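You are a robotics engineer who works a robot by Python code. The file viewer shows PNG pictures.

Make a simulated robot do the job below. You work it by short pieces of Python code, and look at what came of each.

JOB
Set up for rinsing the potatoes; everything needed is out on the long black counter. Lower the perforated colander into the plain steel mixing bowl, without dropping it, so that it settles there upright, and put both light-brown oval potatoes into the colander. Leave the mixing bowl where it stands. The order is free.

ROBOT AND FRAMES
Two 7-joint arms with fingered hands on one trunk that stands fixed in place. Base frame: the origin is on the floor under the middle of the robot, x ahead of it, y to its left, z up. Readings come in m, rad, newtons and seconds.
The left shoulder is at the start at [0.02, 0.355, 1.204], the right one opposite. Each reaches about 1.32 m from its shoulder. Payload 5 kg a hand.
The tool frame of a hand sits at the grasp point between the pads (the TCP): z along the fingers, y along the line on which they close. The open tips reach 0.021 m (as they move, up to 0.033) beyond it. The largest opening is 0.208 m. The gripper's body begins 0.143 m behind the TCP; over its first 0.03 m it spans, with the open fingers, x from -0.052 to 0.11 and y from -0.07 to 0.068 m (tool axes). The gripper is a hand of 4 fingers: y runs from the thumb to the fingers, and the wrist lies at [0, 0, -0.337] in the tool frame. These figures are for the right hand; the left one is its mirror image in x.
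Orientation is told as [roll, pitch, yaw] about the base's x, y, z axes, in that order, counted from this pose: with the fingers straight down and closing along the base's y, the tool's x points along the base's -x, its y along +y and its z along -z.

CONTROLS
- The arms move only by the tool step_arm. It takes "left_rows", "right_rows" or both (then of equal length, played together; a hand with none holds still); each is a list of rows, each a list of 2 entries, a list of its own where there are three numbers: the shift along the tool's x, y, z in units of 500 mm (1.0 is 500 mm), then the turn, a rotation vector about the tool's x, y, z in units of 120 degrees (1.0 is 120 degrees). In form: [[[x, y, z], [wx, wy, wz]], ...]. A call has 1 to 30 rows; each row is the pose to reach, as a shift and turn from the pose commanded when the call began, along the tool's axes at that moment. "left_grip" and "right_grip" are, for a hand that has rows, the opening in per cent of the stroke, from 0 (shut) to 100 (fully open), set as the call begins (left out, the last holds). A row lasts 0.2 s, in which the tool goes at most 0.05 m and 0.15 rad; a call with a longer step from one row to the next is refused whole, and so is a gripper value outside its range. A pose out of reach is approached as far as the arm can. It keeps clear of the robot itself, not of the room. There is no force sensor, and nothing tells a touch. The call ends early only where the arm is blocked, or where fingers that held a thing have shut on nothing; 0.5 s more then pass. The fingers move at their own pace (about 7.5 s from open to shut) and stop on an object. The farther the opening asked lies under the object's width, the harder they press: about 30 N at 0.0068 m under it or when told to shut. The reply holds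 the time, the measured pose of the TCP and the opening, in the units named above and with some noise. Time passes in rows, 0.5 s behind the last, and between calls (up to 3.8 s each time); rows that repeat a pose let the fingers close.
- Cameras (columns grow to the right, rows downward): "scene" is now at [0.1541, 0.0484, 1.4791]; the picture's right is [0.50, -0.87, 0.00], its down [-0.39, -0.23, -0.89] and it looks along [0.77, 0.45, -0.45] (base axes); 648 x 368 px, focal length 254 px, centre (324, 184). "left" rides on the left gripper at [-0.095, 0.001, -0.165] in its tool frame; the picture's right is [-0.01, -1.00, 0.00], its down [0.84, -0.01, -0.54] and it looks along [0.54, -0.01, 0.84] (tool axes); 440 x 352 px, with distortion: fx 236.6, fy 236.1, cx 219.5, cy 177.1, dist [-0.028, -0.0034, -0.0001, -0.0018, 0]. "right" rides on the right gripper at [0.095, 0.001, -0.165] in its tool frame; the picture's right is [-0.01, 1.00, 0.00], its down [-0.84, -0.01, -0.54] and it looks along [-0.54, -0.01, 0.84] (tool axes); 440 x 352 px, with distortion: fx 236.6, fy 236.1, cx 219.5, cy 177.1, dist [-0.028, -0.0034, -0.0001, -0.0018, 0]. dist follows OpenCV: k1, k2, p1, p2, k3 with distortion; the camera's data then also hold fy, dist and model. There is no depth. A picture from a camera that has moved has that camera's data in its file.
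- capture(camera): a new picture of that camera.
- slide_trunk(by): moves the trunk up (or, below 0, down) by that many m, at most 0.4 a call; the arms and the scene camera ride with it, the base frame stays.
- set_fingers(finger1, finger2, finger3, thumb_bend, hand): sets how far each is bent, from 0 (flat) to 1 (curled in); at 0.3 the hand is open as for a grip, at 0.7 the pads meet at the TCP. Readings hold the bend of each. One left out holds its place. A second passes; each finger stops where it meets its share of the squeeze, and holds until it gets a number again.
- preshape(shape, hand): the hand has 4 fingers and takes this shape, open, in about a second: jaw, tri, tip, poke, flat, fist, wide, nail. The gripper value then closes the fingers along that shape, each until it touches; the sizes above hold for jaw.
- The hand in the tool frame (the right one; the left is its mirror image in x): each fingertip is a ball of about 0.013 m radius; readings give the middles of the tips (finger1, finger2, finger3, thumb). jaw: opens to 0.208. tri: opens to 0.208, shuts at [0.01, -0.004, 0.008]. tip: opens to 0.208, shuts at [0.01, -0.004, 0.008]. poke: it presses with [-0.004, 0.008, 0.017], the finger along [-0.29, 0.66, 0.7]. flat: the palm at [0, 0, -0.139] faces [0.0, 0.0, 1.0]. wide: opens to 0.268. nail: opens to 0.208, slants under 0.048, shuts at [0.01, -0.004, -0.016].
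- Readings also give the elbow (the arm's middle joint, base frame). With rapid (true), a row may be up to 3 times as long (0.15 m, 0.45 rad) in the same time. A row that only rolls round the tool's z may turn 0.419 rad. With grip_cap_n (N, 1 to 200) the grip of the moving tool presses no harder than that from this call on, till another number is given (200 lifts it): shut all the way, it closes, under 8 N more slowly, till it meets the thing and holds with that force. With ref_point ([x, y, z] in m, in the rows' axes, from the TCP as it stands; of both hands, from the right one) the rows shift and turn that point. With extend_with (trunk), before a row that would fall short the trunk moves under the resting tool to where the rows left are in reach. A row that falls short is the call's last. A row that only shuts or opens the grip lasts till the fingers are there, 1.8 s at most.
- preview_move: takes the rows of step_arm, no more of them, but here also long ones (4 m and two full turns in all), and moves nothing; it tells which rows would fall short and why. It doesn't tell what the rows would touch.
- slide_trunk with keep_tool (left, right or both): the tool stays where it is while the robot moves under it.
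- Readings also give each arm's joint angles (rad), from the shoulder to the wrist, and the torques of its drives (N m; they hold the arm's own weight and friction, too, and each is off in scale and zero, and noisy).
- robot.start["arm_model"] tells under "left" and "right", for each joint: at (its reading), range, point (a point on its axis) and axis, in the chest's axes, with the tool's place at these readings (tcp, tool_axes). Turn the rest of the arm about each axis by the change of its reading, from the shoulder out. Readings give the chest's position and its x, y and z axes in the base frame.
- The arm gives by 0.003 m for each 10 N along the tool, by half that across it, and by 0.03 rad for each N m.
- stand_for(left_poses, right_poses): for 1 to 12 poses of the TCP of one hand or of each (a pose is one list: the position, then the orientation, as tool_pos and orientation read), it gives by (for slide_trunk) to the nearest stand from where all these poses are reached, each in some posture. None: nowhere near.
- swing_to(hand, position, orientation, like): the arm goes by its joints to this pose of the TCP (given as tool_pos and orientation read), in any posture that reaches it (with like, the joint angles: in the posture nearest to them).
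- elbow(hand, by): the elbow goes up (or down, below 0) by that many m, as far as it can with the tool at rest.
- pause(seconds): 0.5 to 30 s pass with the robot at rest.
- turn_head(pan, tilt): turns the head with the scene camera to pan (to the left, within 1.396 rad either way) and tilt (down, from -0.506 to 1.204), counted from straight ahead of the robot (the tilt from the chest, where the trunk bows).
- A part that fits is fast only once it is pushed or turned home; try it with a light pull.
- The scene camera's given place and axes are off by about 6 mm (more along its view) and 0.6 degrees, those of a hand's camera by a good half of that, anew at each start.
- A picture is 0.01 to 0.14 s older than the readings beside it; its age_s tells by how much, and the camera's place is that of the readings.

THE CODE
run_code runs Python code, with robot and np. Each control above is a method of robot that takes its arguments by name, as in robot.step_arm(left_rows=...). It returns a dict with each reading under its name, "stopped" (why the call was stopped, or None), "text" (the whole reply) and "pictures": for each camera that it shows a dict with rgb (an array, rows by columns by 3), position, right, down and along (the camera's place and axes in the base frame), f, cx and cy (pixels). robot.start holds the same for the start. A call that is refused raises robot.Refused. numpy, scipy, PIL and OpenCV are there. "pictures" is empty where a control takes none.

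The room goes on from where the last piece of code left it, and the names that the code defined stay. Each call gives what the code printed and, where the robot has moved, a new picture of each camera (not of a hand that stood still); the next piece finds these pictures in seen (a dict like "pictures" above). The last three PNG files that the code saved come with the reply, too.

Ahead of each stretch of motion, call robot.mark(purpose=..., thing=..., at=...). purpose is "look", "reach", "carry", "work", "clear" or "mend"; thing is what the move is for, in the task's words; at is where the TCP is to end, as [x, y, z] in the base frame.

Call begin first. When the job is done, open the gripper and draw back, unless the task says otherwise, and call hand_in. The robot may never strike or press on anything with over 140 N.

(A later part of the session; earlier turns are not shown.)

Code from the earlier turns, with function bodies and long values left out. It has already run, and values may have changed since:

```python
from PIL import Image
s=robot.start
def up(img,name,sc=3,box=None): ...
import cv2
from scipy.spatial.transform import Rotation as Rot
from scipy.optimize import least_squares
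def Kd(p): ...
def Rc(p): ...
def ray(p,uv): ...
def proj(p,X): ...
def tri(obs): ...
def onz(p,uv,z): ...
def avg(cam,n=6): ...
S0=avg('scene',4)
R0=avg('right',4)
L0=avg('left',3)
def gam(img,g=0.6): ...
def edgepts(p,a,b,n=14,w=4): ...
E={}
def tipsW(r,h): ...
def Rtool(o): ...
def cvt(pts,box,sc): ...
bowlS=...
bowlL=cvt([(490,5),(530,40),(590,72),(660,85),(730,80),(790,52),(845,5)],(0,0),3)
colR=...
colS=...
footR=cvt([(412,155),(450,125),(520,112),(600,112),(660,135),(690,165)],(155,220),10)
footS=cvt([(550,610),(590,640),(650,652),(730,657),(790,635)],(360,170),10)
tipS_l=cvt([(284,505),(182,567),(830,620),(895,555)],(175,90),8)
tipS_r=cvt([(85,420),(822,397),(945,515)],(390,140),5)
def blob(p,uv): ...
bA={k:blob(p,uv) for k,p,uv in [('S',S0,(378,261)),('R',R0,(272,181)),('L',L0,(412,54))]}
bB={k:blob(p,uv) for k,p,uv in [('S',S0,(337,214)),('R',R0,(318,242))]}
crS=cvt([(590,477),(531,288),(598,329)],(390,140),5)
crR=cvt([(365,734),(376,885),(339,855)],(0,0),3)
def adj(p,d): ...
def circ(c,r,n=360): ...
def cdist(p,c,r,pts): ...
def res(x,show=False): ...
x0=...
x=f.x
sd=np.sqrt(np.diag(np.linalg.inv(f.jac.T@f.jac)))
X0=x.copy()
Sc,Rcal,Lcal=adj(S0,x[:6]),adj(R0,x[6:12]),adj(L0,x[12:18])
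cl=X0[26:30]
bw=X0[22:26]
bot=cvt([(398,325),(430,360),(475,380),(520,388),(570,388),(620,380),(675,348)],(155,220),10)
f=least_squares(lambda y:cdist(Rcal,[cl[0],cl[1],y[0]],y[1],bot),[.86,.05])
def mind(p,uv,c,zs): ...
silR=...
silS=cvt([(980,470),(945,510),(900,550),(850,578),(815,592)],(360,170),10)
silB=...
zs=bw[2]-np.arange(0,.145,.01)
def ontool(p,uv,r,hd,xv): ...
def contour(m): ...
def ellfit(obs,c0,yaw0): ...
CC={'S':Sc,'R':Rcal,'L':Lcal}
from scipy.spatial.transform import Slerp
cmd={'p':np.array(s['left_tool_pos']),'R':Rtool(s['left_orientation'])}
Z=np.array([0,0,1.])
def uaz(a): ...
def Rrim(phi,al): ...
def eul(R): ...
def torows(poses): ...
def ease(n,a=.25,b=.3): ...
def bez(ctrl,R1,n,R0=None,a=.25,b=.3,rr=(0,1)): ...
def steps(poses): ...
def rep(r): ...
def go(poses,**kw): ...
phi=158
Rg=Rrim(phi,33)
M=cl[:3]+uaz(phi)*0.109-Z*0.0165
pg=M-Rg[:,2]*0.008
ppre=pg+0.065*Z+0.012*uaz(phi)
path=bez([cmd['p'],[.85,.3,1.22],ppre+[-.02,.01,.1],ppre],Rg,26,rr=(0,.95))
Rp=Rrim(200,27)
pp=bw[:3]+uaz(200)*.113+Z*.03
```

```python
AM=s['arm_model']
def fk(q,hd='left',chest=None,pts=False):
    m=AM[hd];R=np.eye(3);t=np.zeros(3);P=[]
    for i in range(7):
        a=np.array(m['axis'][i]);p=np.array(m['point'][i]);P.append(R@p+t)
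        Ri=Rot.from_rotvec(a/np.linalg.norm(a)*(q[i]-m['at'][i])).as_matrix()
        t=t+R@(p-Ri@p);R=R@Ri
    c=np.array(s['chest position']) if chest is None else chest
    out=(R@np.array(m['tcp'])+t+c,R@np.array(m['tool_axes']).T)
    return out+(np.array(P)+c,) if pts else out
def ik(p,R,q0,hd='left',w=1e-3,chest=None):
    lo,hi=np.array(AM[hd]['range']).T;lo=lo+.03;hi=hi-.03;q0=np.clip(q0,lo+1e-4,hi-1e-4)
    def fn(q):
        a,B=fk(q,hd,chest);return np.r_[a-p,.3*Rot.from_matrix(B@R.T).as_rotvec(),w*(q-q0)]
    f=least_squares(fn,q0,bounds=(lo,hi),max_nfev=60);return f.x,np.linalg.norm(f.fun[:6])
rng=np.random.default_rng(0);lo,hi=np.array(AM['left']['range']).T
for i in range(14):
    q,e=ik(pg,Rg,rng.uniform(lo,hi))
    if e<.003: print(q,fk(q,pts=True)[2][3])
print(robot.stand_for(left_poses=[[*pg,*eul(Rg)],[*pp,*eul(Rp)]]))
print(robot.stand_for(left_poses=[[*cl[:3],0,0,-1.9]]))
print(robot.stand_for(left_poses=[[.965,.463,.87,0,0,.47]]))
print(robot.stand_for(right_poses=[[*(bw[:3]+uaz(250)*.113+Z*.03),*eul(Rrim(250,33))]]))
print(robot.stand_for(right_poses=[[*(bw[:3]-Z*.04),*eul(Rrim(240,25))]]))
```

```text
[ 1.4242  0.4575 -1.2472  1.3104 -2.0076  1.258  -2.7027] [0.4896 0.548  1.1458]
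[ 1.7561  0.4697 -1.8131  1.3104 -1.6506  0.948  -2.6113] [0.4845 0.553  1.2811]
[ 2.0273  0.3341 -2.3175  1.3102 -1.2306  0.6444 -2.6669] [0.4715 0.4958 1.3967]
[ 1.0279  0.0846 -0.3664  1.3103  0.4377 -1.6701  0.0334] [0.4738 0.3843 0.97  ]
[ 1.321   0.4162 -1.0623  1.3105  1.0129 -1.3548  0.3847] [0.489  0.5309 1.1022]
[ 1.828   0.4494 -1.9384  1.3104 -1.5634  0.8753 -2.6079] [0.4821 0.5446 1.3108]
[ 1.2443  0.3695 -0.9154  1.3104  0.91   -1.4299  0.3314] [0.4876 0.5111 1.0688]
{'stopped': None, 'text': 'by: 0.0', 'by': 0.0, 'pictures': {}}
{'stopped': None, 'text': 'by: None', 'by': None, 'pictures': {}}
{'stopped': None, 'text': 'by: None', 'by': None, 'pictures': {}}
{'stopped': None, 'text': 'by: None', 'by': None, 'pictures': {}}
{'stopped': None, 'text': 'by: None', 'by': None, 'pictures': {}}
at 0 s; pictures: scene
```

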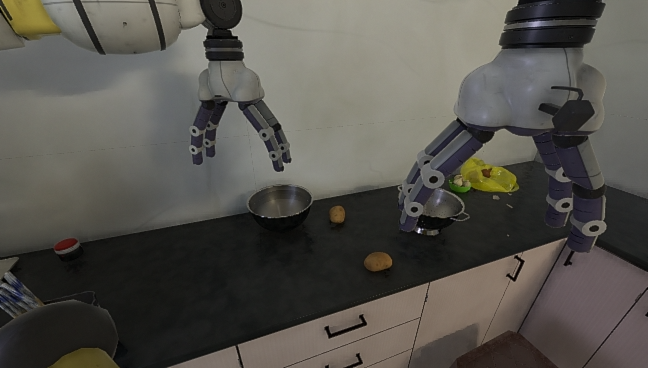

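```python
q0=np.array(s['left_joint angles'])
qs=np.array([-1.0,2.5,.9,1.3,1.5,-1.,.3])
for dz in [0,-.1,-.2]:
  ch=np.array(s['chest position'])+dz*Z
  for ph in [135,145,152,160]:
    out=[]
    for al in [33,40,47]:
        R=Rrim(ph,al);p=cl[:3]+uaz(ph)*0.109-Z*0.0165-R[:,2]*.008
        q,e=ik(p,R,qs,chest=ch);out.append(round(e,3))
    print(dz,ph,out,q)
def dev(qa,qb):
    P=np.array([fk(qa+(qb-qa)*t)[0] for t in np.linspace(0,1,30)]);d=P[-1]-P[0]
    tt=np.clip((P-P[0])@d/(d@d),0,1);return np.linalg.norm(P-P[0]-tt[:,None]*d,axis=1).max(),P[:,2].min()
for j3 in [-.9,-1.2,-1.5,-1.8,-2.1,-2.4]:
    q,e=ik(ppre,Rg,np.array([1.2-(j3+.9)*.55,.45,j3,1.3,1.4,-1.,.4]));print(q,round(e,4),dev(q0,q),fk(q,pts=True)[2][3])
```

```text
0 135 [np.float64(0.081), np.float64(0.064), np.float64(0.05)] [-1.1219  2.5356  0.7919  1.4559  2.3968 -0.2972 -0.4678]
0 145 [np.float64(0.077), np.float64(0.059), np.float64(0.044)] [-1.1219  2.5356  0.8327  1.5463  1.723  -0.2871  0.3173]
0 152 [np.float64(0.079), np.float64(0.062), np.float64(0.049)] [-1.1219  2.5356  0.8617  1.6094  1.3479 -0.3518  0.7728]
0 160 [np.float64(0.088), np.float64(0.073), np.float64(0.061)] [-1.1219  2.5356  0.8929  1.6734  1.1152 -0.4538  1.0993]
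-0.1 135 [np.float64(0.063), np.float64(0.042), np.float64(0.024)] [-1.1219  2.5356  0.9574  1.3563  2.2916 -0.5031 -0.3794]
-0.1 145 [np.float64(0.059), np.float64(0.037), np.float64(0.017)] [-1.1219  2.5356  1.0066  1.4614  1.8341 -0.4943  0.1865]
-0.1 152 [np.float64(0.062), np.float64(0.041), np.float64(0.022)] [-1.1219  2.5356  1.0365  1.5375  1.5395 -0.5389  0.5607]
-0.1 160 [np.float64(0.071), np.float64(0.051), np.float64(0.035)] [-1.1219  2.5356  1.0639  1.6148  1.3041 -0.6183  0.8891]
-0.2 135 [np.float64(0.061), np.float64(0.037), np.float64(0.015)] [-1.1219  2.5356  1.1417  1.2663  2.1924 -0.7078 -0.314 ]
-0.2 145 [np.float64(0.057), np.float64(0.032), np.float64(0.009)] [-1.1219  2.5356  1.1928  1.3784  1.8522 -0.7048  0.1315]
-0.2 152 [np.float64(0.059), np.float64(0.035), np.float64(0.013)] [-1.1219  2.5356  1.2202  1.4611  1.6249 -0.7342  0.4378]
-0.2 160 [np.float64(0.068), np.float64(0.046), np.float64(0.025)] [-1.1219  2.5356  1.2419  1.5468  1.4186 -0.7893  0.7365]
[ 1.443   0.4518 -1.1438  1.3336  1.1239 -1.3739  0.422 ] 0.0 (np.float64(0.3876994943954094), np.float64(0.8683978695493129)) [0.4916 0.5465 1.1581]
[ 1.5482  0.4846 -1.3259  1.3336  1.2422 -1.2746  0.4638] 0.0 (np.float64(0.3783065722590119), np.float64(0.8729202145863386)) [0.488  0.56   1.2017]
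[ 1.6644  0.4998 -1.5209  1.3336  1.3651 -1.1669  0.4952] 0.0 (np.float64(0.3698927575882502), np.float64(0.8752939886462814)) [0.483  0.5662 1.2485]
[ 1.7823  0.4948 -1.7175  1.3336  1.4912 -1.0562  0.5129] 0.0 (np.float64(0.36064976792015685), np.float64(0.8755538869148789)) [0.4769 0.5641 1.2957]
[ 1.891   0.4713 -1.9022  1.3337  1.6181 -0.9493  0.515 ] 0.0 (np.float64(0.3522969205134851), np.float64(0.8747624258927709)) [0.4701 0.5546 1.3397]
[ 1.9823  0.4354 -2.0634  1.3337  1.7422 -0.8533  0.5015] 0.0 (np.float64(0.34301967313190374), np.float64(0.8729816537209537)) [0.4634 0.5398 1.3774]
at 0 s; pictures: none, as the robot has not moved
```

```python
print(onz(Lcal,(115,194),.845))
robot.mark(purpose="look",thing="counter to the left, under the elbow's way",at=cmd['p'].tolist())
r=robot.turn_head(pan=1.2,tilt=0.5)
S1=r['pictures']['scene'] if 'scene' in r['pictures'] else robot.capture(camera='scene')['pictures']['scene']
up(gam(S1['rgb']),'a.png',2)
print({k:v for k,v in S1.items() if k!='rgb'})
```

```text
[0.2003 0.7533 0.845 ]
{'position': array([0.1052, 0.0896, 1.4763]), 'right': array([ 0.9319, -0.3628,  0.    ]), 'down': array([-0.1735, -0.4456, -0.8783]), 'along': array([ 0.3187,  0.8184, -0.4782]), 'f': 254.0, 'cx': 324.0, 'cy': 184.0, 'age_s': 0.03}
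at 1 s; pictures: scene, a.png
```

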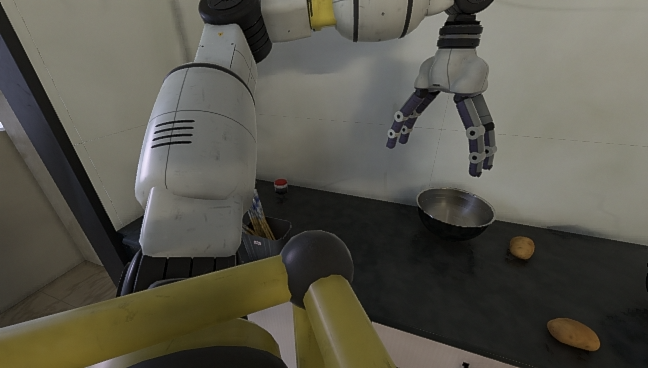

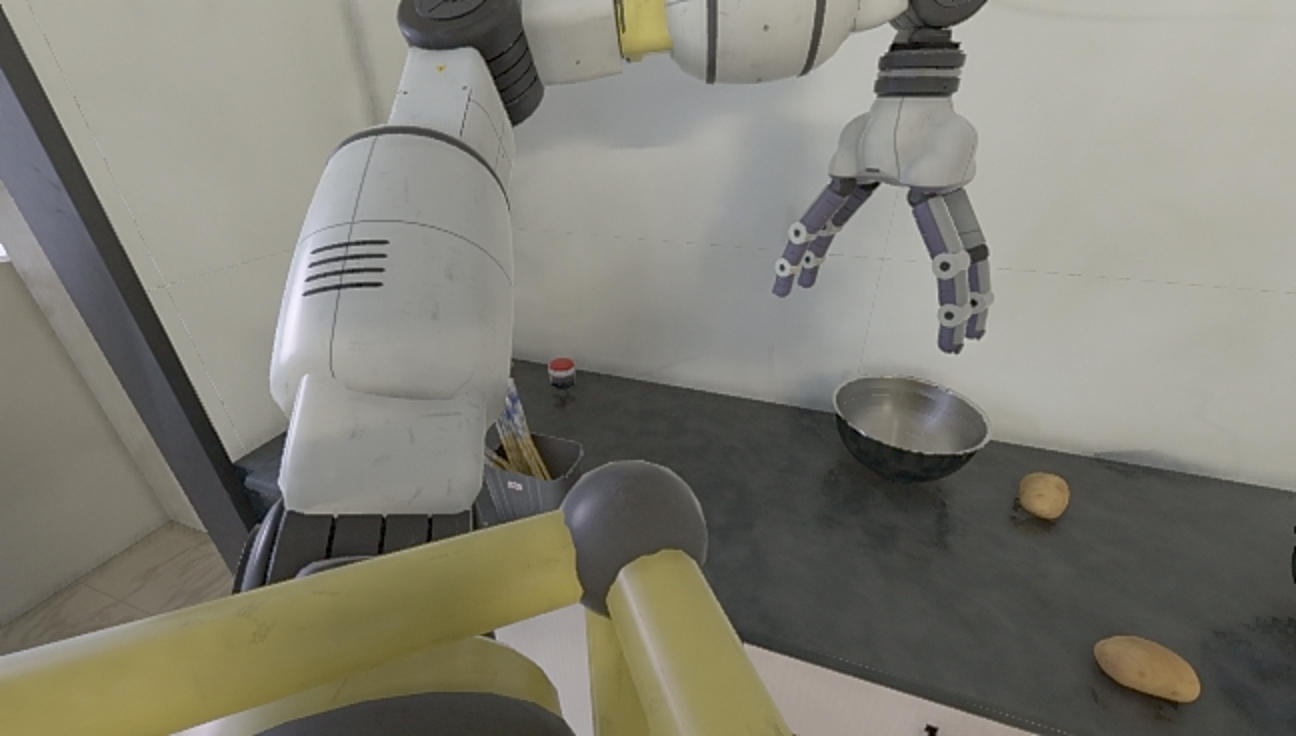

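```python
print(tri([(S1,(255,190)),(S0,(8,273))]),[onz(S1,(255,190),z) for z in (1.05,1.08,1.11)])
print([onz(Lcal,(87,261),z) for z in (.98,1.0,1.05)])
chop=np.array([.13,.76,1.09]);nw=np.array([.647,.762,0])
def segd(a,b,c):
    d=b-a;t=np.clip((c-a)@d/(d@d),0,1);return np.linalg.norm(a+t*d-c)
def ev(qb,n=16):
    F=[fk(q0+(qb-q0)*t,pts=True) for t in np.linspace(0,1,n)];P=np.array([f[0] for f in F]);d=P[-1]-P[0]
    tt=np.clip((P-P[0])@d/(d@d),0,1);dv=np.linalg.norm(P-P[0]-tt[:,None]*d,axis=1).max()
    sink=min(P[0,2],P[-1,2])-P[:,2].min()
    cc=min(min(segd(f[2][1],f[2][3],chop),segd(f[2][3],f[2][5],chop)) for f in F)
    L=np.linalg.norm(np.diff(P,axis=0),axis=1).sum()+np.linalg.norm(ppre+.08*Z-P[-1])
    A=sum(Rot.from_matrix(a[1].T@b[1]).magnitude() for a,b in zip(F,F[1:]))+Rot.from_matrix(F[-1][1].T@Rg).magnitude()
    return dict(dv=dv,sink=sink,cc=cc,L=L,A=A,zmin=P[:,2].min(),wall=(P@nw).max(),P=P,R=F[-1][1],el=F[-1][2][3])
def cost(qb):
    e=ev(qb,10);pos=lambda v:max(v,0)
    return e['L']+.12*e['A']+.3*np.linalg.norm(e['P'][-1]-ppre)+200*(pos(e['dv']-.15)**2+pos(e['sink']-.02)**2+5*pos(.13-e['cc'])**2+pos(1.13-e['zmin'])**2+pos(qb[1]-1.25)**2)
from scipy.optimize import minimize
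f=minimize(cost,[2.2,1.15,-1.6,1.6,2.0,-1.3,1.2],bounds=list(zip(lo+.1,hi-.1)),method='L-BFGS-B',options=dict(maxiter=80))
qv=f.x;e=ev(qv);print(qv,e,eul(e['R']))
```

```text
(array([0.1612, 0.9193, 1.0186]), [0.0009, 0.0009]) [array([0.1577, 0.8641, 1.05  ]), array([0.154 , 0.8096, 1.08  ]), array([0.1503, 0.7551, 1.11  ])]
[array([0.0575, 0.7675, 0.98  ]), array([0.0876, 0.7596, 1.    ]), array([0.1629, 0.7399, 1.05  ])]
[ 1.7369  1.2509 -0.9213  2.1033  1.8459 -1.4698  0.9595] {'dv': np.float64(0.15141153611363262), 'sink': np.float64(0.02146289490780995), 'cc': np.float64(0.12577424940013254), 'L': np.float64(1.018351610518328), 'A': 2.632508787239229, 'zmin': np.float64(1.2121405842350856), 'wall': np.float64(0.8710726045662934), 'P': array([[0.6016, 0.5712, 1.2336],
       [0.58  , 0.6147, 1.2472],
       [0.5592, 0.6499, 1.2527],
       [0.5415, 0.6761, 1.2513],
       [0.5287, 0.6928, 1.2448],
       [0.5219, 0.7   , 1.2354],
       [0.5215, 0.6976, 1.2254],
       [0.5269, 0.686 , 1.217 ],
       [0.5371, 0.666 , 1.2121],
       [0.5504, 0.6382, 1.2122],
       [0.5648, 0.6037, 1.2179],
       [0.5785, 0.5638, 1.2292],
       [0.5896, 0.5199, 1.2456],
       [0.5968, 0.4733, 1.2657],
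       [0.5991, 0.4257, 1.2883],
       [0.5964, 0.3784, 1.3116]]), 'R': array([[ 0.1549,  0.8223,  0.5475],
       [ 0.8896,  0.1249, -0.4393],
       [-0.4296,  0.5551, -0.7122]]), 'el': array([0.2023, 0.829 , 1.2566])} [ 0.6621 -0.4441 -1.7432]
at 1 s; pictures: none, as the robot has not moved
```

```python
chop=np.array([.15,.79,1.09])
def cost(qb):
    e=ev(qb,10);pos=lambda v:max(v,0)
    return e['L']+.15*e['A']+1.0*np.linalg.norm(e['P'][-1]-ppre)+400*(pos(e['dv']-.165)**2+pos(e['sink']-.025)**2+5*pos(.135-e['cc'])**2+pos(1.13-e['zmin'])**2+pos(qb[1]-1.25)**2)
sols=[]
for g in [qv,[2.0,.9,-1.6,1.5,1.6,-1.2,.7],[2.4,1.0,-1.7,1.7,2.2,-1.4,1.0]]:
    f=minimize(cost,g,bounds=list(zip(lo+.15,hi-.15)),method='SLSQP',options=dict(maxiter=80))
    e=ev(f.x);sols.append(f.x);print(round(f.fun,3),f.x,{k:np.round(v,3) for k,v in e.items() if k not in 'PR'},e['P'][::3],eul(e['R']))
```

```text
1.928 [ 1.8582  1.2504 -1.2867  1.8548  2.1018 -1.077   0.8303] {'dv': np.float64(0.156), 'sink': np.float64(0.028), 'cc': np.float64(0.131), 'L': np.float64(1.014), 'A': np.float64(3.02), 'zmin': np.float64(1.206), 'wall': np.float64(0.915), 'el': array([0.204, 0.827, 1.268])} [[0.6016 0.5712 1.2336]
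 [0.5622 0.6897 1.2495]
 [0.5647 0.7201 1.2197]
 [0.6206 0.6562 1.2071]
 [0.6844 0.5211 1.2499]
 [0.7077 0.3603 1.3286]] [ 0.6445 -0.8663 -1.7353]
1.928 [ 1.8577  1.2503 -1.2834  1.8578  2.095  -1.0779  0.8031] {'dv': np.float64(0.156), 'sink': np.float64(0.028), 'cc': np.float64(0.131), 'L': np.float64(1.014), 'A': np.float64(3.016), 'zmin': np.float64(1.206), 'wall': np.float64(0.915), 'el': array([0.204, 0.827, 1.268])} [[0.6016 0.5712 1.2336]
 [0.5622 0.6898 1.2496]
 [0.5647 0.7202 1.2198]
 [0.6206 0.6563 1.2073]
 [0.6843 0.5211 1.2503]
 [0.7074 0.3602 1.3291]] [ 0.6768 -0.8427 -1.7736]
1.928 [ 1.8575  1.2503 -1.2806  1.8588  2.0932 -1.0857  0.8176] {'dv': np.float64(0.156), 'sink': np.float64(0.028), 'cc': np.float64(0.131), 'L': np.float64(1.014), 'A': np.float64(3.01), 'zmin': np.float64(1.206), 'wall': np.float64(0.914), 'el': array([0.204, 0.827, 1.268])} [[0.6016 0.5712 1.2336]
 [0.5618 0.6898 1.2496]
 [0.5638 0.7201 1.2197]
 [0.6193 0.6563 1.2071]
 [0.6828 0.5213 1.2498]
 [0.7057 0.3608 1.3283]] [ 0.6596 -0.8457 -1.7551]
at 1 s; pictures: none, as the robot has not moved
```

```python
robot.mark(purpose="look",thing="colander and mixing bowl",at=cmd['p'].tolist())
robot.turn_head(pan=0.45,tilt=0.5)
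pv,Rv=fk(qv)
robot.mark(purpose="reach",thing="colander",at=pg.tolist())
try:
    r=robot.swing_to(hand='left',position=pv.tolist(),orientation=eul(Rv).tolist(),like=qv.tolist())
    cmd['p'],cmd['R']=pv,Rtool(eul(Rv));rep(r)
    path=bez([cmd['p'],[.85,.25,1.25],ppre+[-.02,.01,.1],ppre],Rg,24,rr=(0,.9))
    print(steps(path));print(robot.preview_move(left_rows=torows(path))['text'])
except robot.Refused as ex: print('refused',ex)
```

```text
t 14.6 stopped None
left_tool_pos [0.597, 0.379, 1.3129]
left_orientation [0.656, -0.445, -1.738]
left_gripper_width 0.2078
left_bend [0.3, 0.3, 0.3, 0.3]
left_fingertips [[-0.0288, 0.1171, 0.0079], [0.0292, 0.1171, 0.008], [0.0286, -0.1172, 0.0081], [-0.0291, -0.1164, 0.0079]]
left_joint angles [2.388, 1.306, -1.672, 2.105, 1.962, -1.276, 0.895]
left_joint torques [26.21, -25.31, 21.37, -10.13, -0.62, 3.53, 0.31]
left_elbow [0.1381, 0.8359, 1.3239]
chest position [0.0003, -0.0006, 1.2036]
err [0.0006 0.0006 0.0013] [0.     0.0055 0.0026]
(np.float64(0.028953346162151415), 0.02927998226045181)
every row is in reach
left fingertips at the last pose, as now bent (base frame): [[1.077, 0.109, 1.077], [1.099, 0.163, 1.077], [0.917, 0.237, 0.95], [0.895, 0.183, 0.95]]
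at 15 s; pictures: scene, left
```

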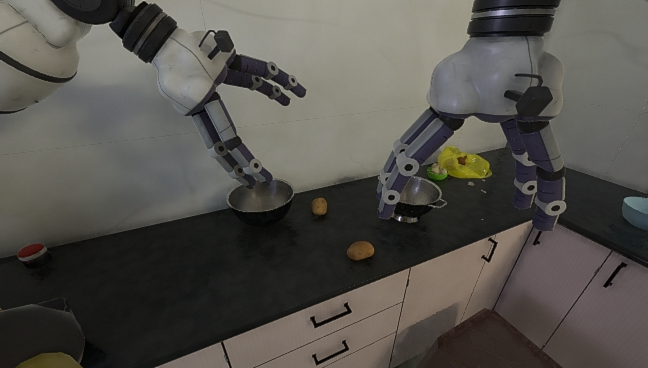

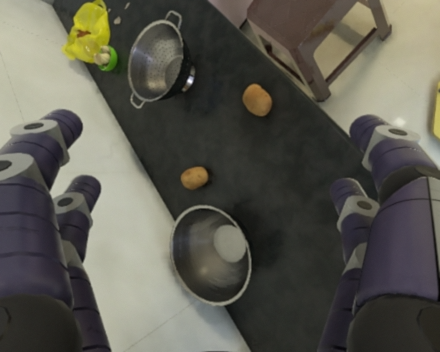

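```python
L1=avg('left',4);r1=r
up(gam(L1['rgb']),'a.png',8,(155,195,270,315))
up(gam(L1['rgb']),'b.png',8,(115,0,215,120))
```

```text
at 15 s; pictures: a.png, b.png
```

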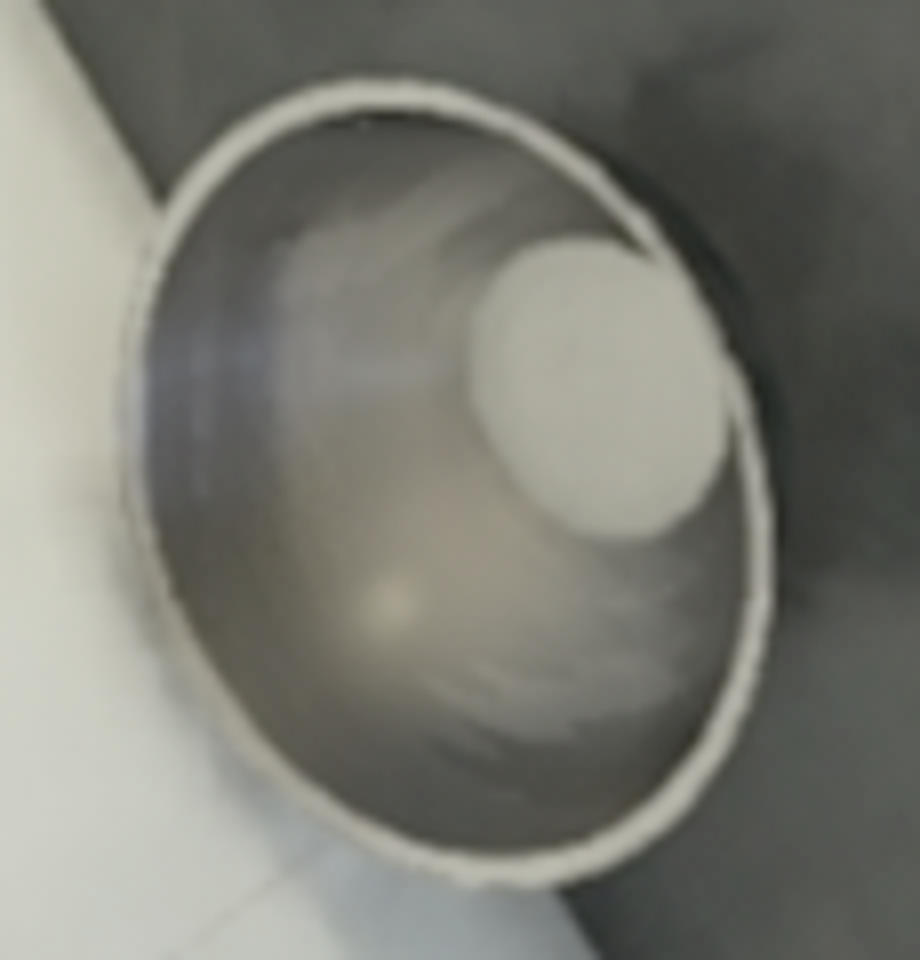

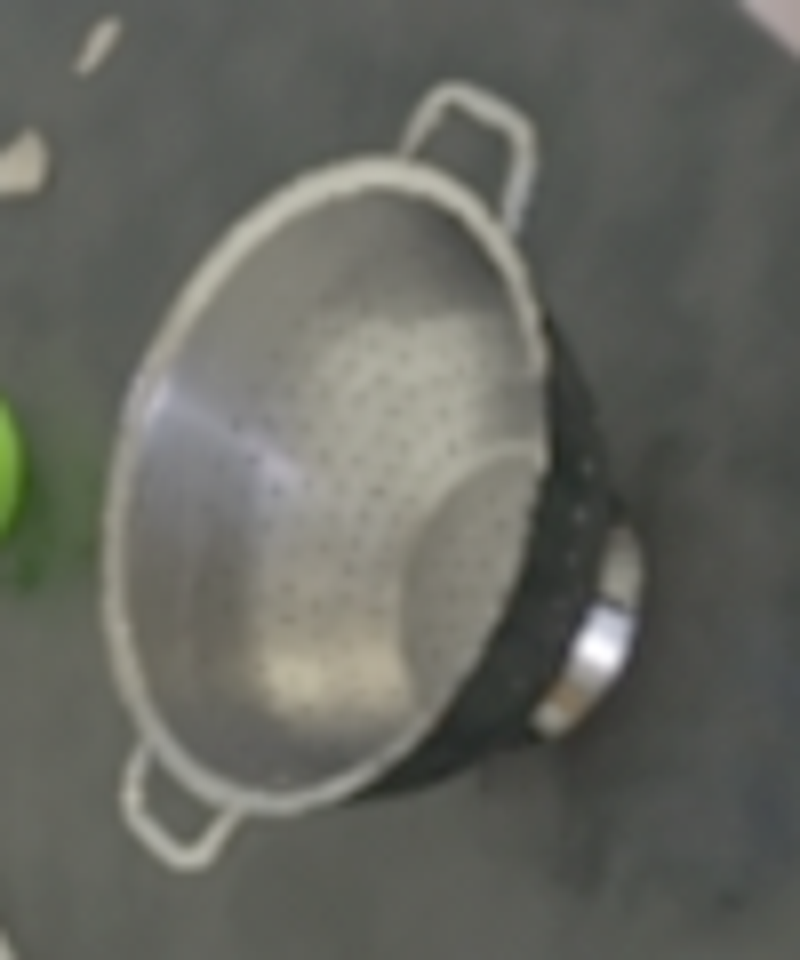

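```python
bowlL1=cvt([(380,93),(470,110),(550,148),(630,215),(700,305),(745,410),(762,540),(752,650),(715,755),(650,825),(560,866),(470,868),(380,843),(290,785),(215,690),(160,570),(133,430),(140,300),(175,215),(235,148),(310,105)],(155,195),8)
bflL1=cvt([(570,238),(515,262),(478,315),(470,380),(490,450),(535,505),(590,535),(640,540),(690,512),(722,460)],(155,195),8)
colL1=cvt([(380,173),(450,195),(505,255),(535,350),(535,470),(510,580),(465,675),(410,745),(340,790),(270,805),(195,785),(145,725),(117,620),(120,500),(148,385),(195,295),(255,225),(320,185)],(115,0),8)
footL1=cvt([(625,525),(642,560),(640,620),(618,678),(585,718),(555,738)],(115,0),8)
cbotL1=cvt([(515,455),(470,478),(430,520),(405,575),(401,630),(412,680)],(115,0),8)
crL1=cvt([(22,168),(98,47)],(115,0),8)
bA['L1']=blob(L1,(257,100));bB['L1']=blob(L1,(194,177))
E2={('S','f'):E['Sf'],('R','f'):E['Rf'],('L','f'):E['Lf'],('S','b'):E['Sb'],('R','b'):E['Rb'],('L1','f'):edgepts(L1,(322,110),(347,133),4),('L1','b'):np.vstack([edgepts(L1,(95,80),(170,213),8),edgepts(L1,(229,313),(248,345),3)])}
def adjc(p,d):
    R=Rc(p);return adj(p,np.r_[R@d[:3],R@d[3:]])
views={'S':(S0,0),'R':(R0,1),'L':(L0,2),'L1':(L1,2)}
OB={'bw':[('S',bowlS),('L',bowlL),('L1',bowlL1)],'cl':[('S',colS),('R',colR),('L1',colL1)],'ft':[('S',footS),('R',footR),('L1',footL1)],'bf':[('L1',bflL1)],'cb':[('R',bot),('L1',cbotL1)]}
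def cams(x): return {k:adjc(p,x[6*i:6*i+6]+np.r_[0,0,0,x[47+3*j:50+3*j]]) for j,(k,(p,i)) in enumerate(views.items())}
def res2(x,show=False):
    C=cams(x)
    h,sl,of,ob=x[18:22];bw=x[22:26];cl=x[26:30];fr=x[30];A=x[31:34];B=x[34:37];cr=x[37:43].reshape(3,2)
    G={'bw':(bw[:3],bw[3]),'cl':(cl[:3],cl[3]),'ft':([*cl[:2],h],fr),'bf':([*bw[:2],x[43]],x[44]),'cb':([*cl[:2],x[45]],x[46])}
    r={}
    r['prior']=np.r_[x[:3]/[.004,.004,.007],x[3:6]/.008,x[6:9]/.003,x[9:12]/.005,x[12:15]/.003,x[15:18]/.005,x[47:]/.001]
    for (k,w),v in E2.items():
        Q=np.array([onz(C[k],u,h) for u in v]); r[k+w]=(Q[:,0]-sl*Q[:,1]-(of if w=='f' else ob))/(0.01 if w=='f' else .008)
        if w=='f' and k!='L': r[k+w]=r[k+w]-r[k+w].mean()   # these see the slab's lower edge
    for g,l in OB.items(): r[g]=np.concatenate([cdist(C[k],*G[g],v) for k,v in l])/.6
    r['A']=np.concatenate([proj(C[k],A)[0]-v[0] for k,v in bA.items()])/.7
    r['B']=np.concatenate([proj(C[k],B)[0]-v[0] for k,v in bB.items()])/.7
    X=np.c_[cr,np.full(3,h+.002)]
    r['cr']=np.r_[(proj(C['S'],X)-crS).ravel(),(proj(C['R'],X)-crR).ravel(),(proj(C['L1'],X[1:])-crL1).ravel()]/.6
    r['tips']=np.r_[(proj(C['S'],tipsW(s,'left'))-tipS_l).ravel()/1.,(proj(C['S'],tipsW(s,'right')[[0,2,3]])-tipS_r).ravel()/1.5]
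    r['z']=np.array([x[43]-h-.003])/.003
    if show:
        for k,v in r.items(): print(k,np.sqrt((v**2).mean()).round(2),end='; ')
    return np.concatenate(list(r.values()))
def fit2(x0):
    f=least_squares(res2,x0,x_scale=.01,loss='soft_l1',max_nfev=25);x=f.x;res2(x,True)
    sd=np.sqrt(np.diag(np.linalg.inv(f.jac.T@f.jac)));print()
    for n,a,b in [('S',0,6),('R',6,12),('L',12,18),('h,sl,of,ob',18,22),('bowl',22,26),('col',26,31),('A',31,34),('B',34,37),('floors',43,47)]: print(n,x[a:b],sd[a:b])
    return x
X1=fit2(np.r_[np.zeros(18),X0[18:43],.85,.055,.865,.056,np.zeros(12)])
CC=cams(X1)
print(ellfit([(CC[k],contour(v[1])) for k,v in bB.items()],X1[34:37],.5))
print(ellfit([(CC[k],contour(v[1])) for k,v in bA.items()],X1[31:34],-.7))
```

```text
prior 0.39; Sf 0.03; Rf 0.05; Lf 0.16; Sb 0.11; Rb 0.39; L1f 0.15; L1b 0.12; bw 0.63; cl 0.36; ft 0.72; bf 0.22; cb 0.31; A 0.17; B 0.08; cr 0.25; tips 0.35; z 0.59; 
S [ 0.0021 -0.0007 -0.0019 -0.0004 -0.0089  0.0026] [0.0026 0.0018 0.0014 0.0028 0.0034 0.0021]
R [-0.0007  0.0009 -0.0009 -0.0012 -0.0041  0.0014] [0.0024 0.002  0.0025 0.0028 0.0033 0.003 ]
L [ 0.0012 -0.0002  0.0008 -0.0005  0.0059  0.0015] [0.0016 0.0017 0.0017 0.0026 0.0026 0.0029]
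h,sl,of,ob [ 0.8527 -1.1837  0.9     1.7921] [0.0035 0.0088 0.0055 0.0085]
bowl [0.8107 0.6363 0.9752 0.1258] [0.0017 0.0016 0.0021 0.0008]
col [1.0974 0.1264 0.9751 0.117  0.0631] [0.0033 0.0018 0.0024 0.0007 0.0022]
A [0.7829 0.2149 0.8765] [0.0017 0.0015 0.0027]
B [0.9592 0.4594 0.8784] [0.0049 0.003  0.0052]
floors [0.8575 0.0569 0.8716 0.0561] [0.0031 0.0008 0.0042 0.0027]
(array([0.9606, 0.46  , 0.8784, 0.0543, 0.0338, 0.0245, 0.4675]), np.float64(0.0015490391779769284))
(array([ 0.7827,  0.215 ,  0.8786,  0.0499,  0.0379,  0.    , -0.7064]), np.float64(6.946592794561662e-06))
at 15 s; pictures: none, as the robot has not moved
```

```python
cl=X1[26:30].copy();bw=X1[22:26].copy();h=X1[18]
M=cl[:3]+uaz(phi)*0.106-Z*0.0165
pg=M-Rg[:,2]*0.008
ppre=pg+0.065*Z+0.012*uaz(phi)
path=bez([cmd['p'],[.85,.25,1.25],ppre+[-.02,.01,.1],ppre],Rg,26,rr=(0,.9))
robot.mark(purpose="reach",thing="colander",at=pg.tolist())
r=go(path,left_grip=26)
r2=robot.capture(camera='left')
L2=avg('left',4);R2=avg('right',3)
up(gam(L2['rgb']),'a.png',3)
up(gam(R2['rgb']),'b.png',6,(150,200,330,352))
```

```text
t 20.0 stopped None
left_tool_pos [0.9851, 0.1712, 1.0303]
left_orientation [0.572, -0.002, -1.958]
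left_gripper_width 0.0539
left_bend [0.59, 0.59, 0.59, 0.6]
left_fingertips [[-0.0286, 0.0404, 0.0091], [0.0294, 0.0405, 0.0093], [0.0296, -0.04, 0.0081], [-0.029, -0.0395, 0.0079]]
left_joint angles [1.908, 0.476, -1.902, 1.354, 1.625, -0.96, 0.525]
left_joint torques [63.29, -2.55, 26.59, -6.31, -1.09, 2.42, 0.3]
left_elbow [0.4648, 0.5562, 1.3451]
chest position [0.0003, -0.0008, 1.2032]
err [ 0.0012 -0.001  -0.0001] [-0.0004  0.0044 -0.0032]
at 20 s; pictures: scene, left, a.png, b.png
```

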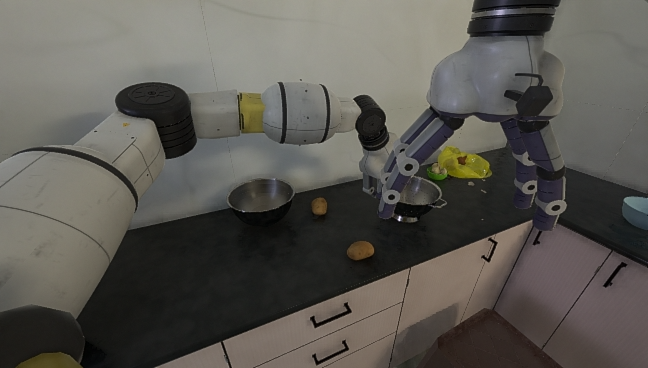

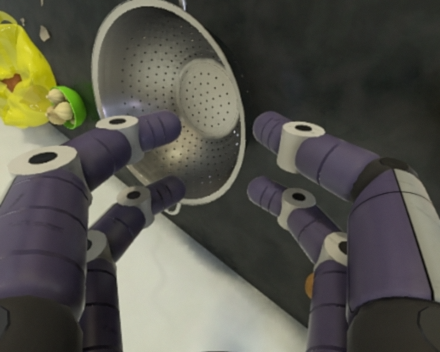

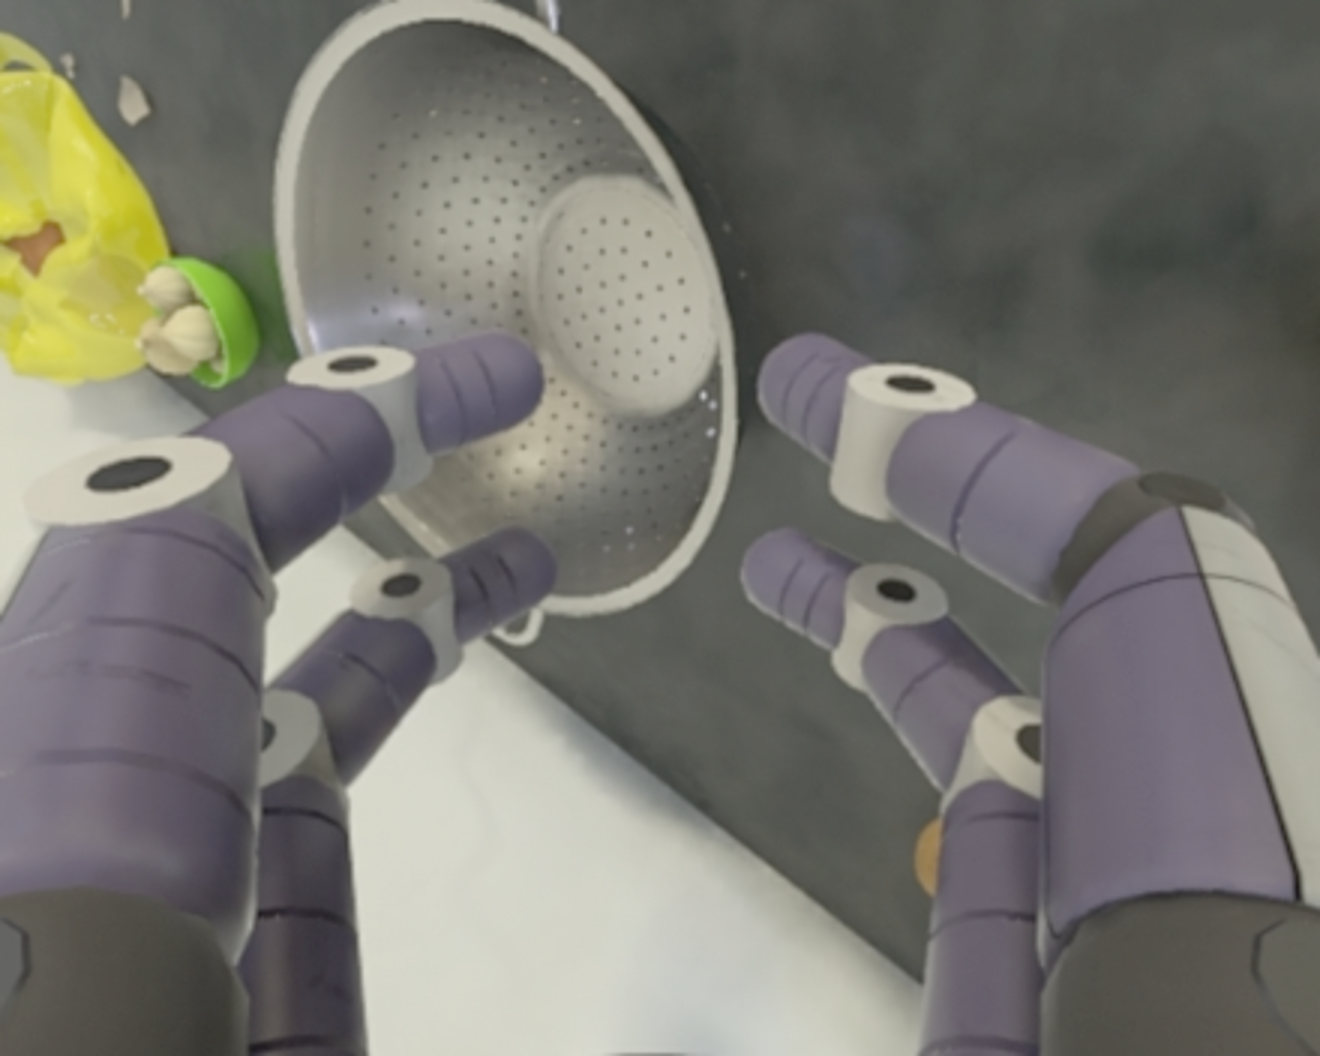

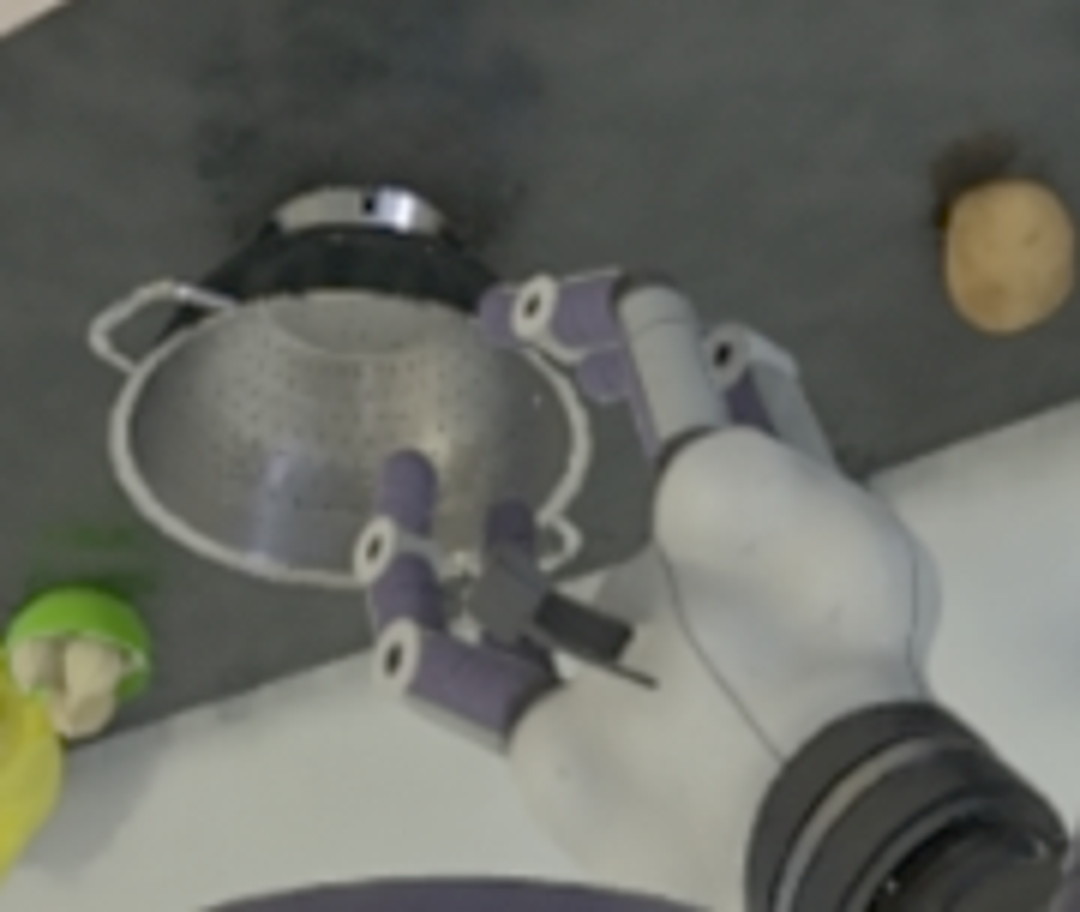

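```python
colL2=cvt([(440,10),(380,22),(330,62),(298,125),(284,200),(290,285),(302,340),(510,25),(570,58),(630,120),(680,195),(712,270),(728,350),(729,420),(720,490),(695,545),(655,585),(610,603),(565,605)],(0,0),3)
views['L2']=(L2,2);OB['cl'].append(('L2',colL2))
X2=fit2(np.r_[X1,0,0,0]);CC=cams(X2)
print(proj(CC['L2'],tipsW(r,'left'))*3+1.5)
print((proj(CC['R'],tipsW(r,'left'))+.5-[150,200])*6)
for u in cvt([(130,474),(352,364),(910,384)],(0,0),3): print(ontool(CC['L2'],u,r,'left',-.045))
def overlay(p,curves,name,sc=3,box=None,g=.6):
    im=Image.fromarray(gam(p['rgb'],g))
    if box is None: box=(0,0,im.width,im.height)
    im=im.crop(box);a=np.array(im.resize((im.width*sc,im.height*sc),Image.BICUBIC))
    for X,col in curves:
        for u in (proj(p,X)+.5-box[:2])*sc:
            if np.all(np.abs(u)<5000): cv2.circle(a,(int(round(u[0])),int(round(u[1]))),1,col,-1)
    Image.fromarray(a).save(name)
cl=X2[26:30].copy();bw=X2[22:26].copy();h=X2[18]
overlay(CC['L2'],[(circ(cl[:3],cl[3]-.004,120),(255,0,0)),(circ(cl[:3],cl[3]+.004,120),(255,0,0)),(circ([*cl[:2],X2[45]],X2[46],80),(0,255,0))],'a.png',5,(70,0,290,230))
```

```text
prior 0.41; Sf 0.03; Rf 0.05; Lf 0.17; Sb 0.12; Rb 0.39; L1f 0.15; L1b 0.12; bw 0.64; cl 0.52; ft 0.72; bf 0.22; cb 0.3; A 0.16; B 0.06; cr 0.25; tips 0.35; z 0.73; 
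S [ 0.0017 -0.0009 -0.0022 -0.0007 -0.0083  0.0028] [0.0023 0.0018 0.0014 0.0026 0.0028 0.002 ]
R [-0.0012  0.0012 -0.0007 -0.001  -0.0045  0.0018] [0.0024 0.0019 0.0024 0.0027 0.0032 0.0029]
L [ 0.0003 -0.001   0.0001 -0.0015  0.0069  0.0019] [0.001  0.0015 0.0015 0.0018 0.0019 0.0025]
h,sl,of,ob [ 0.8513 -1.1822  0.8984  1.7941] [0.003  0.0079 0.005  0.006 ]
bowl [0.8115 0.637  0.9746 0.1262] [0.0016 0.001  0.0019 0.0007]
col [1.0991 0.1259 0.9741 0.1172 0.0632] [0.0015 0.0013 0.0018 0.0006 0.0022]
A [0.7836 0.2145 0.876 ] [0.0015 0.0013 0.0025]
B [0.9607 0.4597 0.8771] [0.0045 0.0028 0.0048]
floors [0.8564 0.0571 0.8702 0.0563] [0.0029 0.0008 0.0036 0.0027]
[[497.4544 384.8796]
 [517.1463 567.2576]
 [783.1252 573.3056]
 [806.6445 390.27  ]]
[[407.3785 476.3902]
 [507.798  525.4791]
 [603.7711 370.2055]
 [505.835  316.9354]]
[-0.045   0.079  -0.0719]
[-0.045   0.0631 -0.0227]
[-0.045  -0.0519 -0.029 ]
at 20 s; pictures: a.png
```

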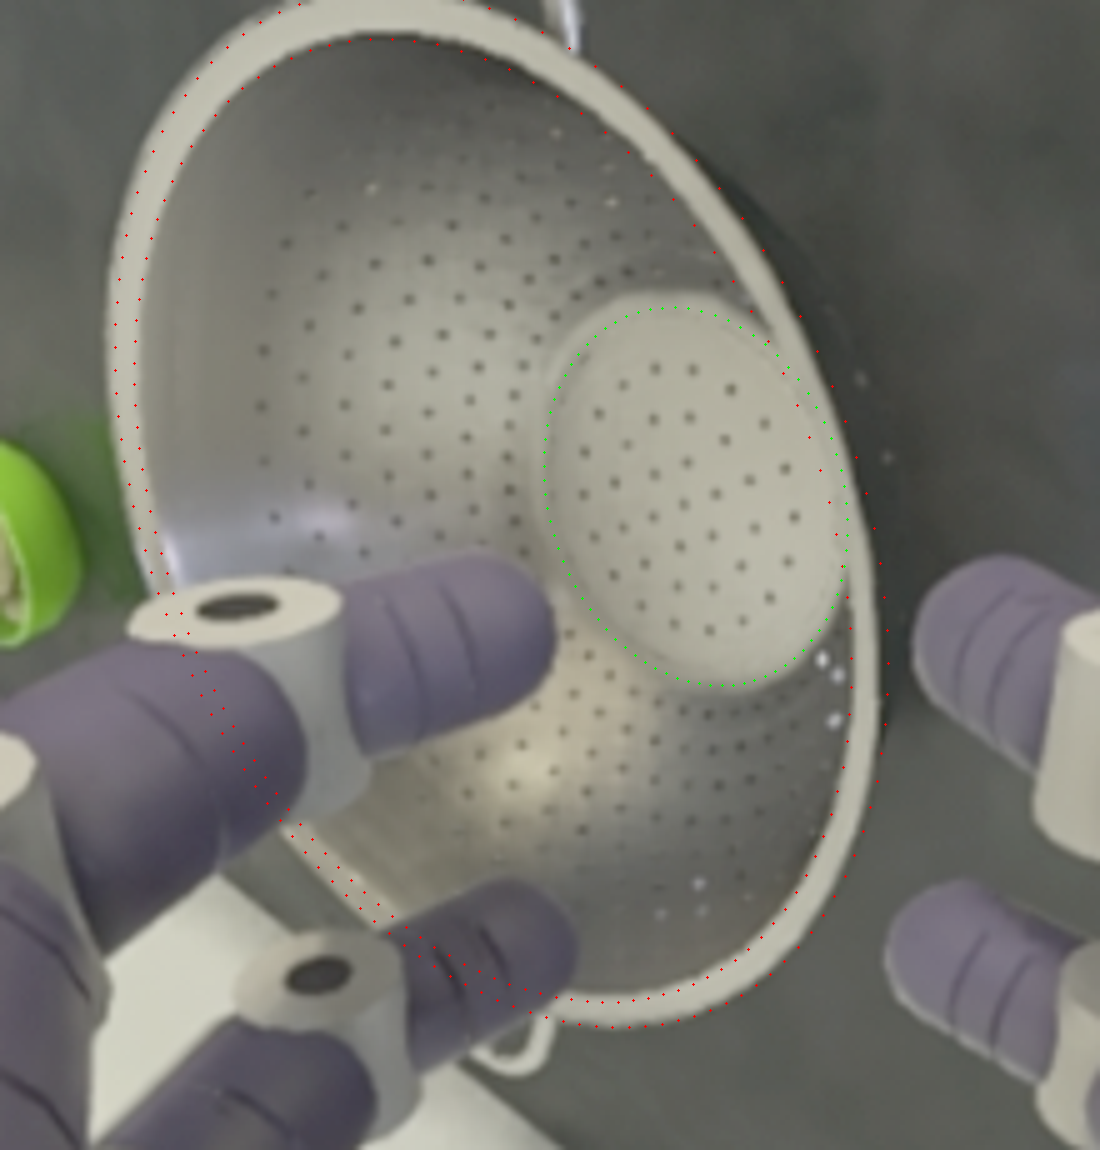

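```python
M=cl[:3]+uaz(phi)*0.107-Z*0.017
pg=M-Rg[:,2]*0.008-np.array([.001,-.001,0])
robot.mark(purpose="reach",thing="colander",at=pg.tolist())
r=go(bez([cmd['p'],pg],Rg,6))
r=go([(pg,Rg)]*3,left_grip=0)
def Lc(p): return adjc(p,X2[12:18])
def Rcc(p): return adjc(p,X2[6:12])
def Scc(p): return adjc(p,X2[0:6])
L3=Lc(avg('left',2));R3=Rcc(avg('right',2))
rep(robot.capture(camera='left')) if 'left_tool_pos' in r2 else None
overlay(L3,[(circ(cl[:3],cl[3],120),(255,0,0))],'a.png',3)
overlay(R3,[(circ(cl[:3],cl[3],120),(255,0,0))],'b.png',6,(150,200,330,352))
```

```text
t 21.6 stopped None
left_tool_pos [0.994, 0.1671, 0.9642]
left_orientation [0.573, -0.002, -1.957]
left_gripper_width 0.0539
left_bend [0.59, 0.59, 0.59, 0.6]
left_fingertips [[-0.0286, 0.0404, 0.0091], [0.0294, 0.0405, 0.0093], [0.0296, -0.04, 0.0081], [-0.029, -0.0395, 0.0079]]
left_joint angles [1.845, 0.459, -1.943, 1.339, 1.581, -0.883, 0.548]
left_joint torques [64.06, -2.73, 26.82, -6.29, -1.1, 2.41, 0.28]
left_elbow [0.4783, 0.5479, 1.3206]
chest position [-0.0, -0.0008, 1.2034]
err [-0.0009 -0.0015  0.0004] [-0.0007  0.0035 -0.0022]
t 25.0 stopped None
left_tool_pos [0.996, 0.1683, 0.9641]
left_orientation [0.564, 0.001, -1.958]
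left_gripper_width 0.0003
left_bend [0.69, 0.7, 0.71, 0.7]
left_fingertips [[-0.0289, 0.0152, 0.0072], [0.0292, 0.0136, 0.0081], [0.0297, -0.0105, 0.0073], [-0.0305, -0.0088, 0.0074]]
left_joint angles [1.845, 0.452, -1.939, 1.328, 1.592, -0.894, 0.538]
left_joint torques [66.8, -2.71, 29.21, -6.77, -1.25, 3.03, 0.27]
left_elbow [0.4791, 0.5444, 1.3172]
chest position [0.0003, -0.0007, 1.2033]
err [ 0.0011 -0.0003  0.0003] [ 0.0054  0.0107 -0.0032]
at 25 s; pictures: scene, left, a.png, b.png
```

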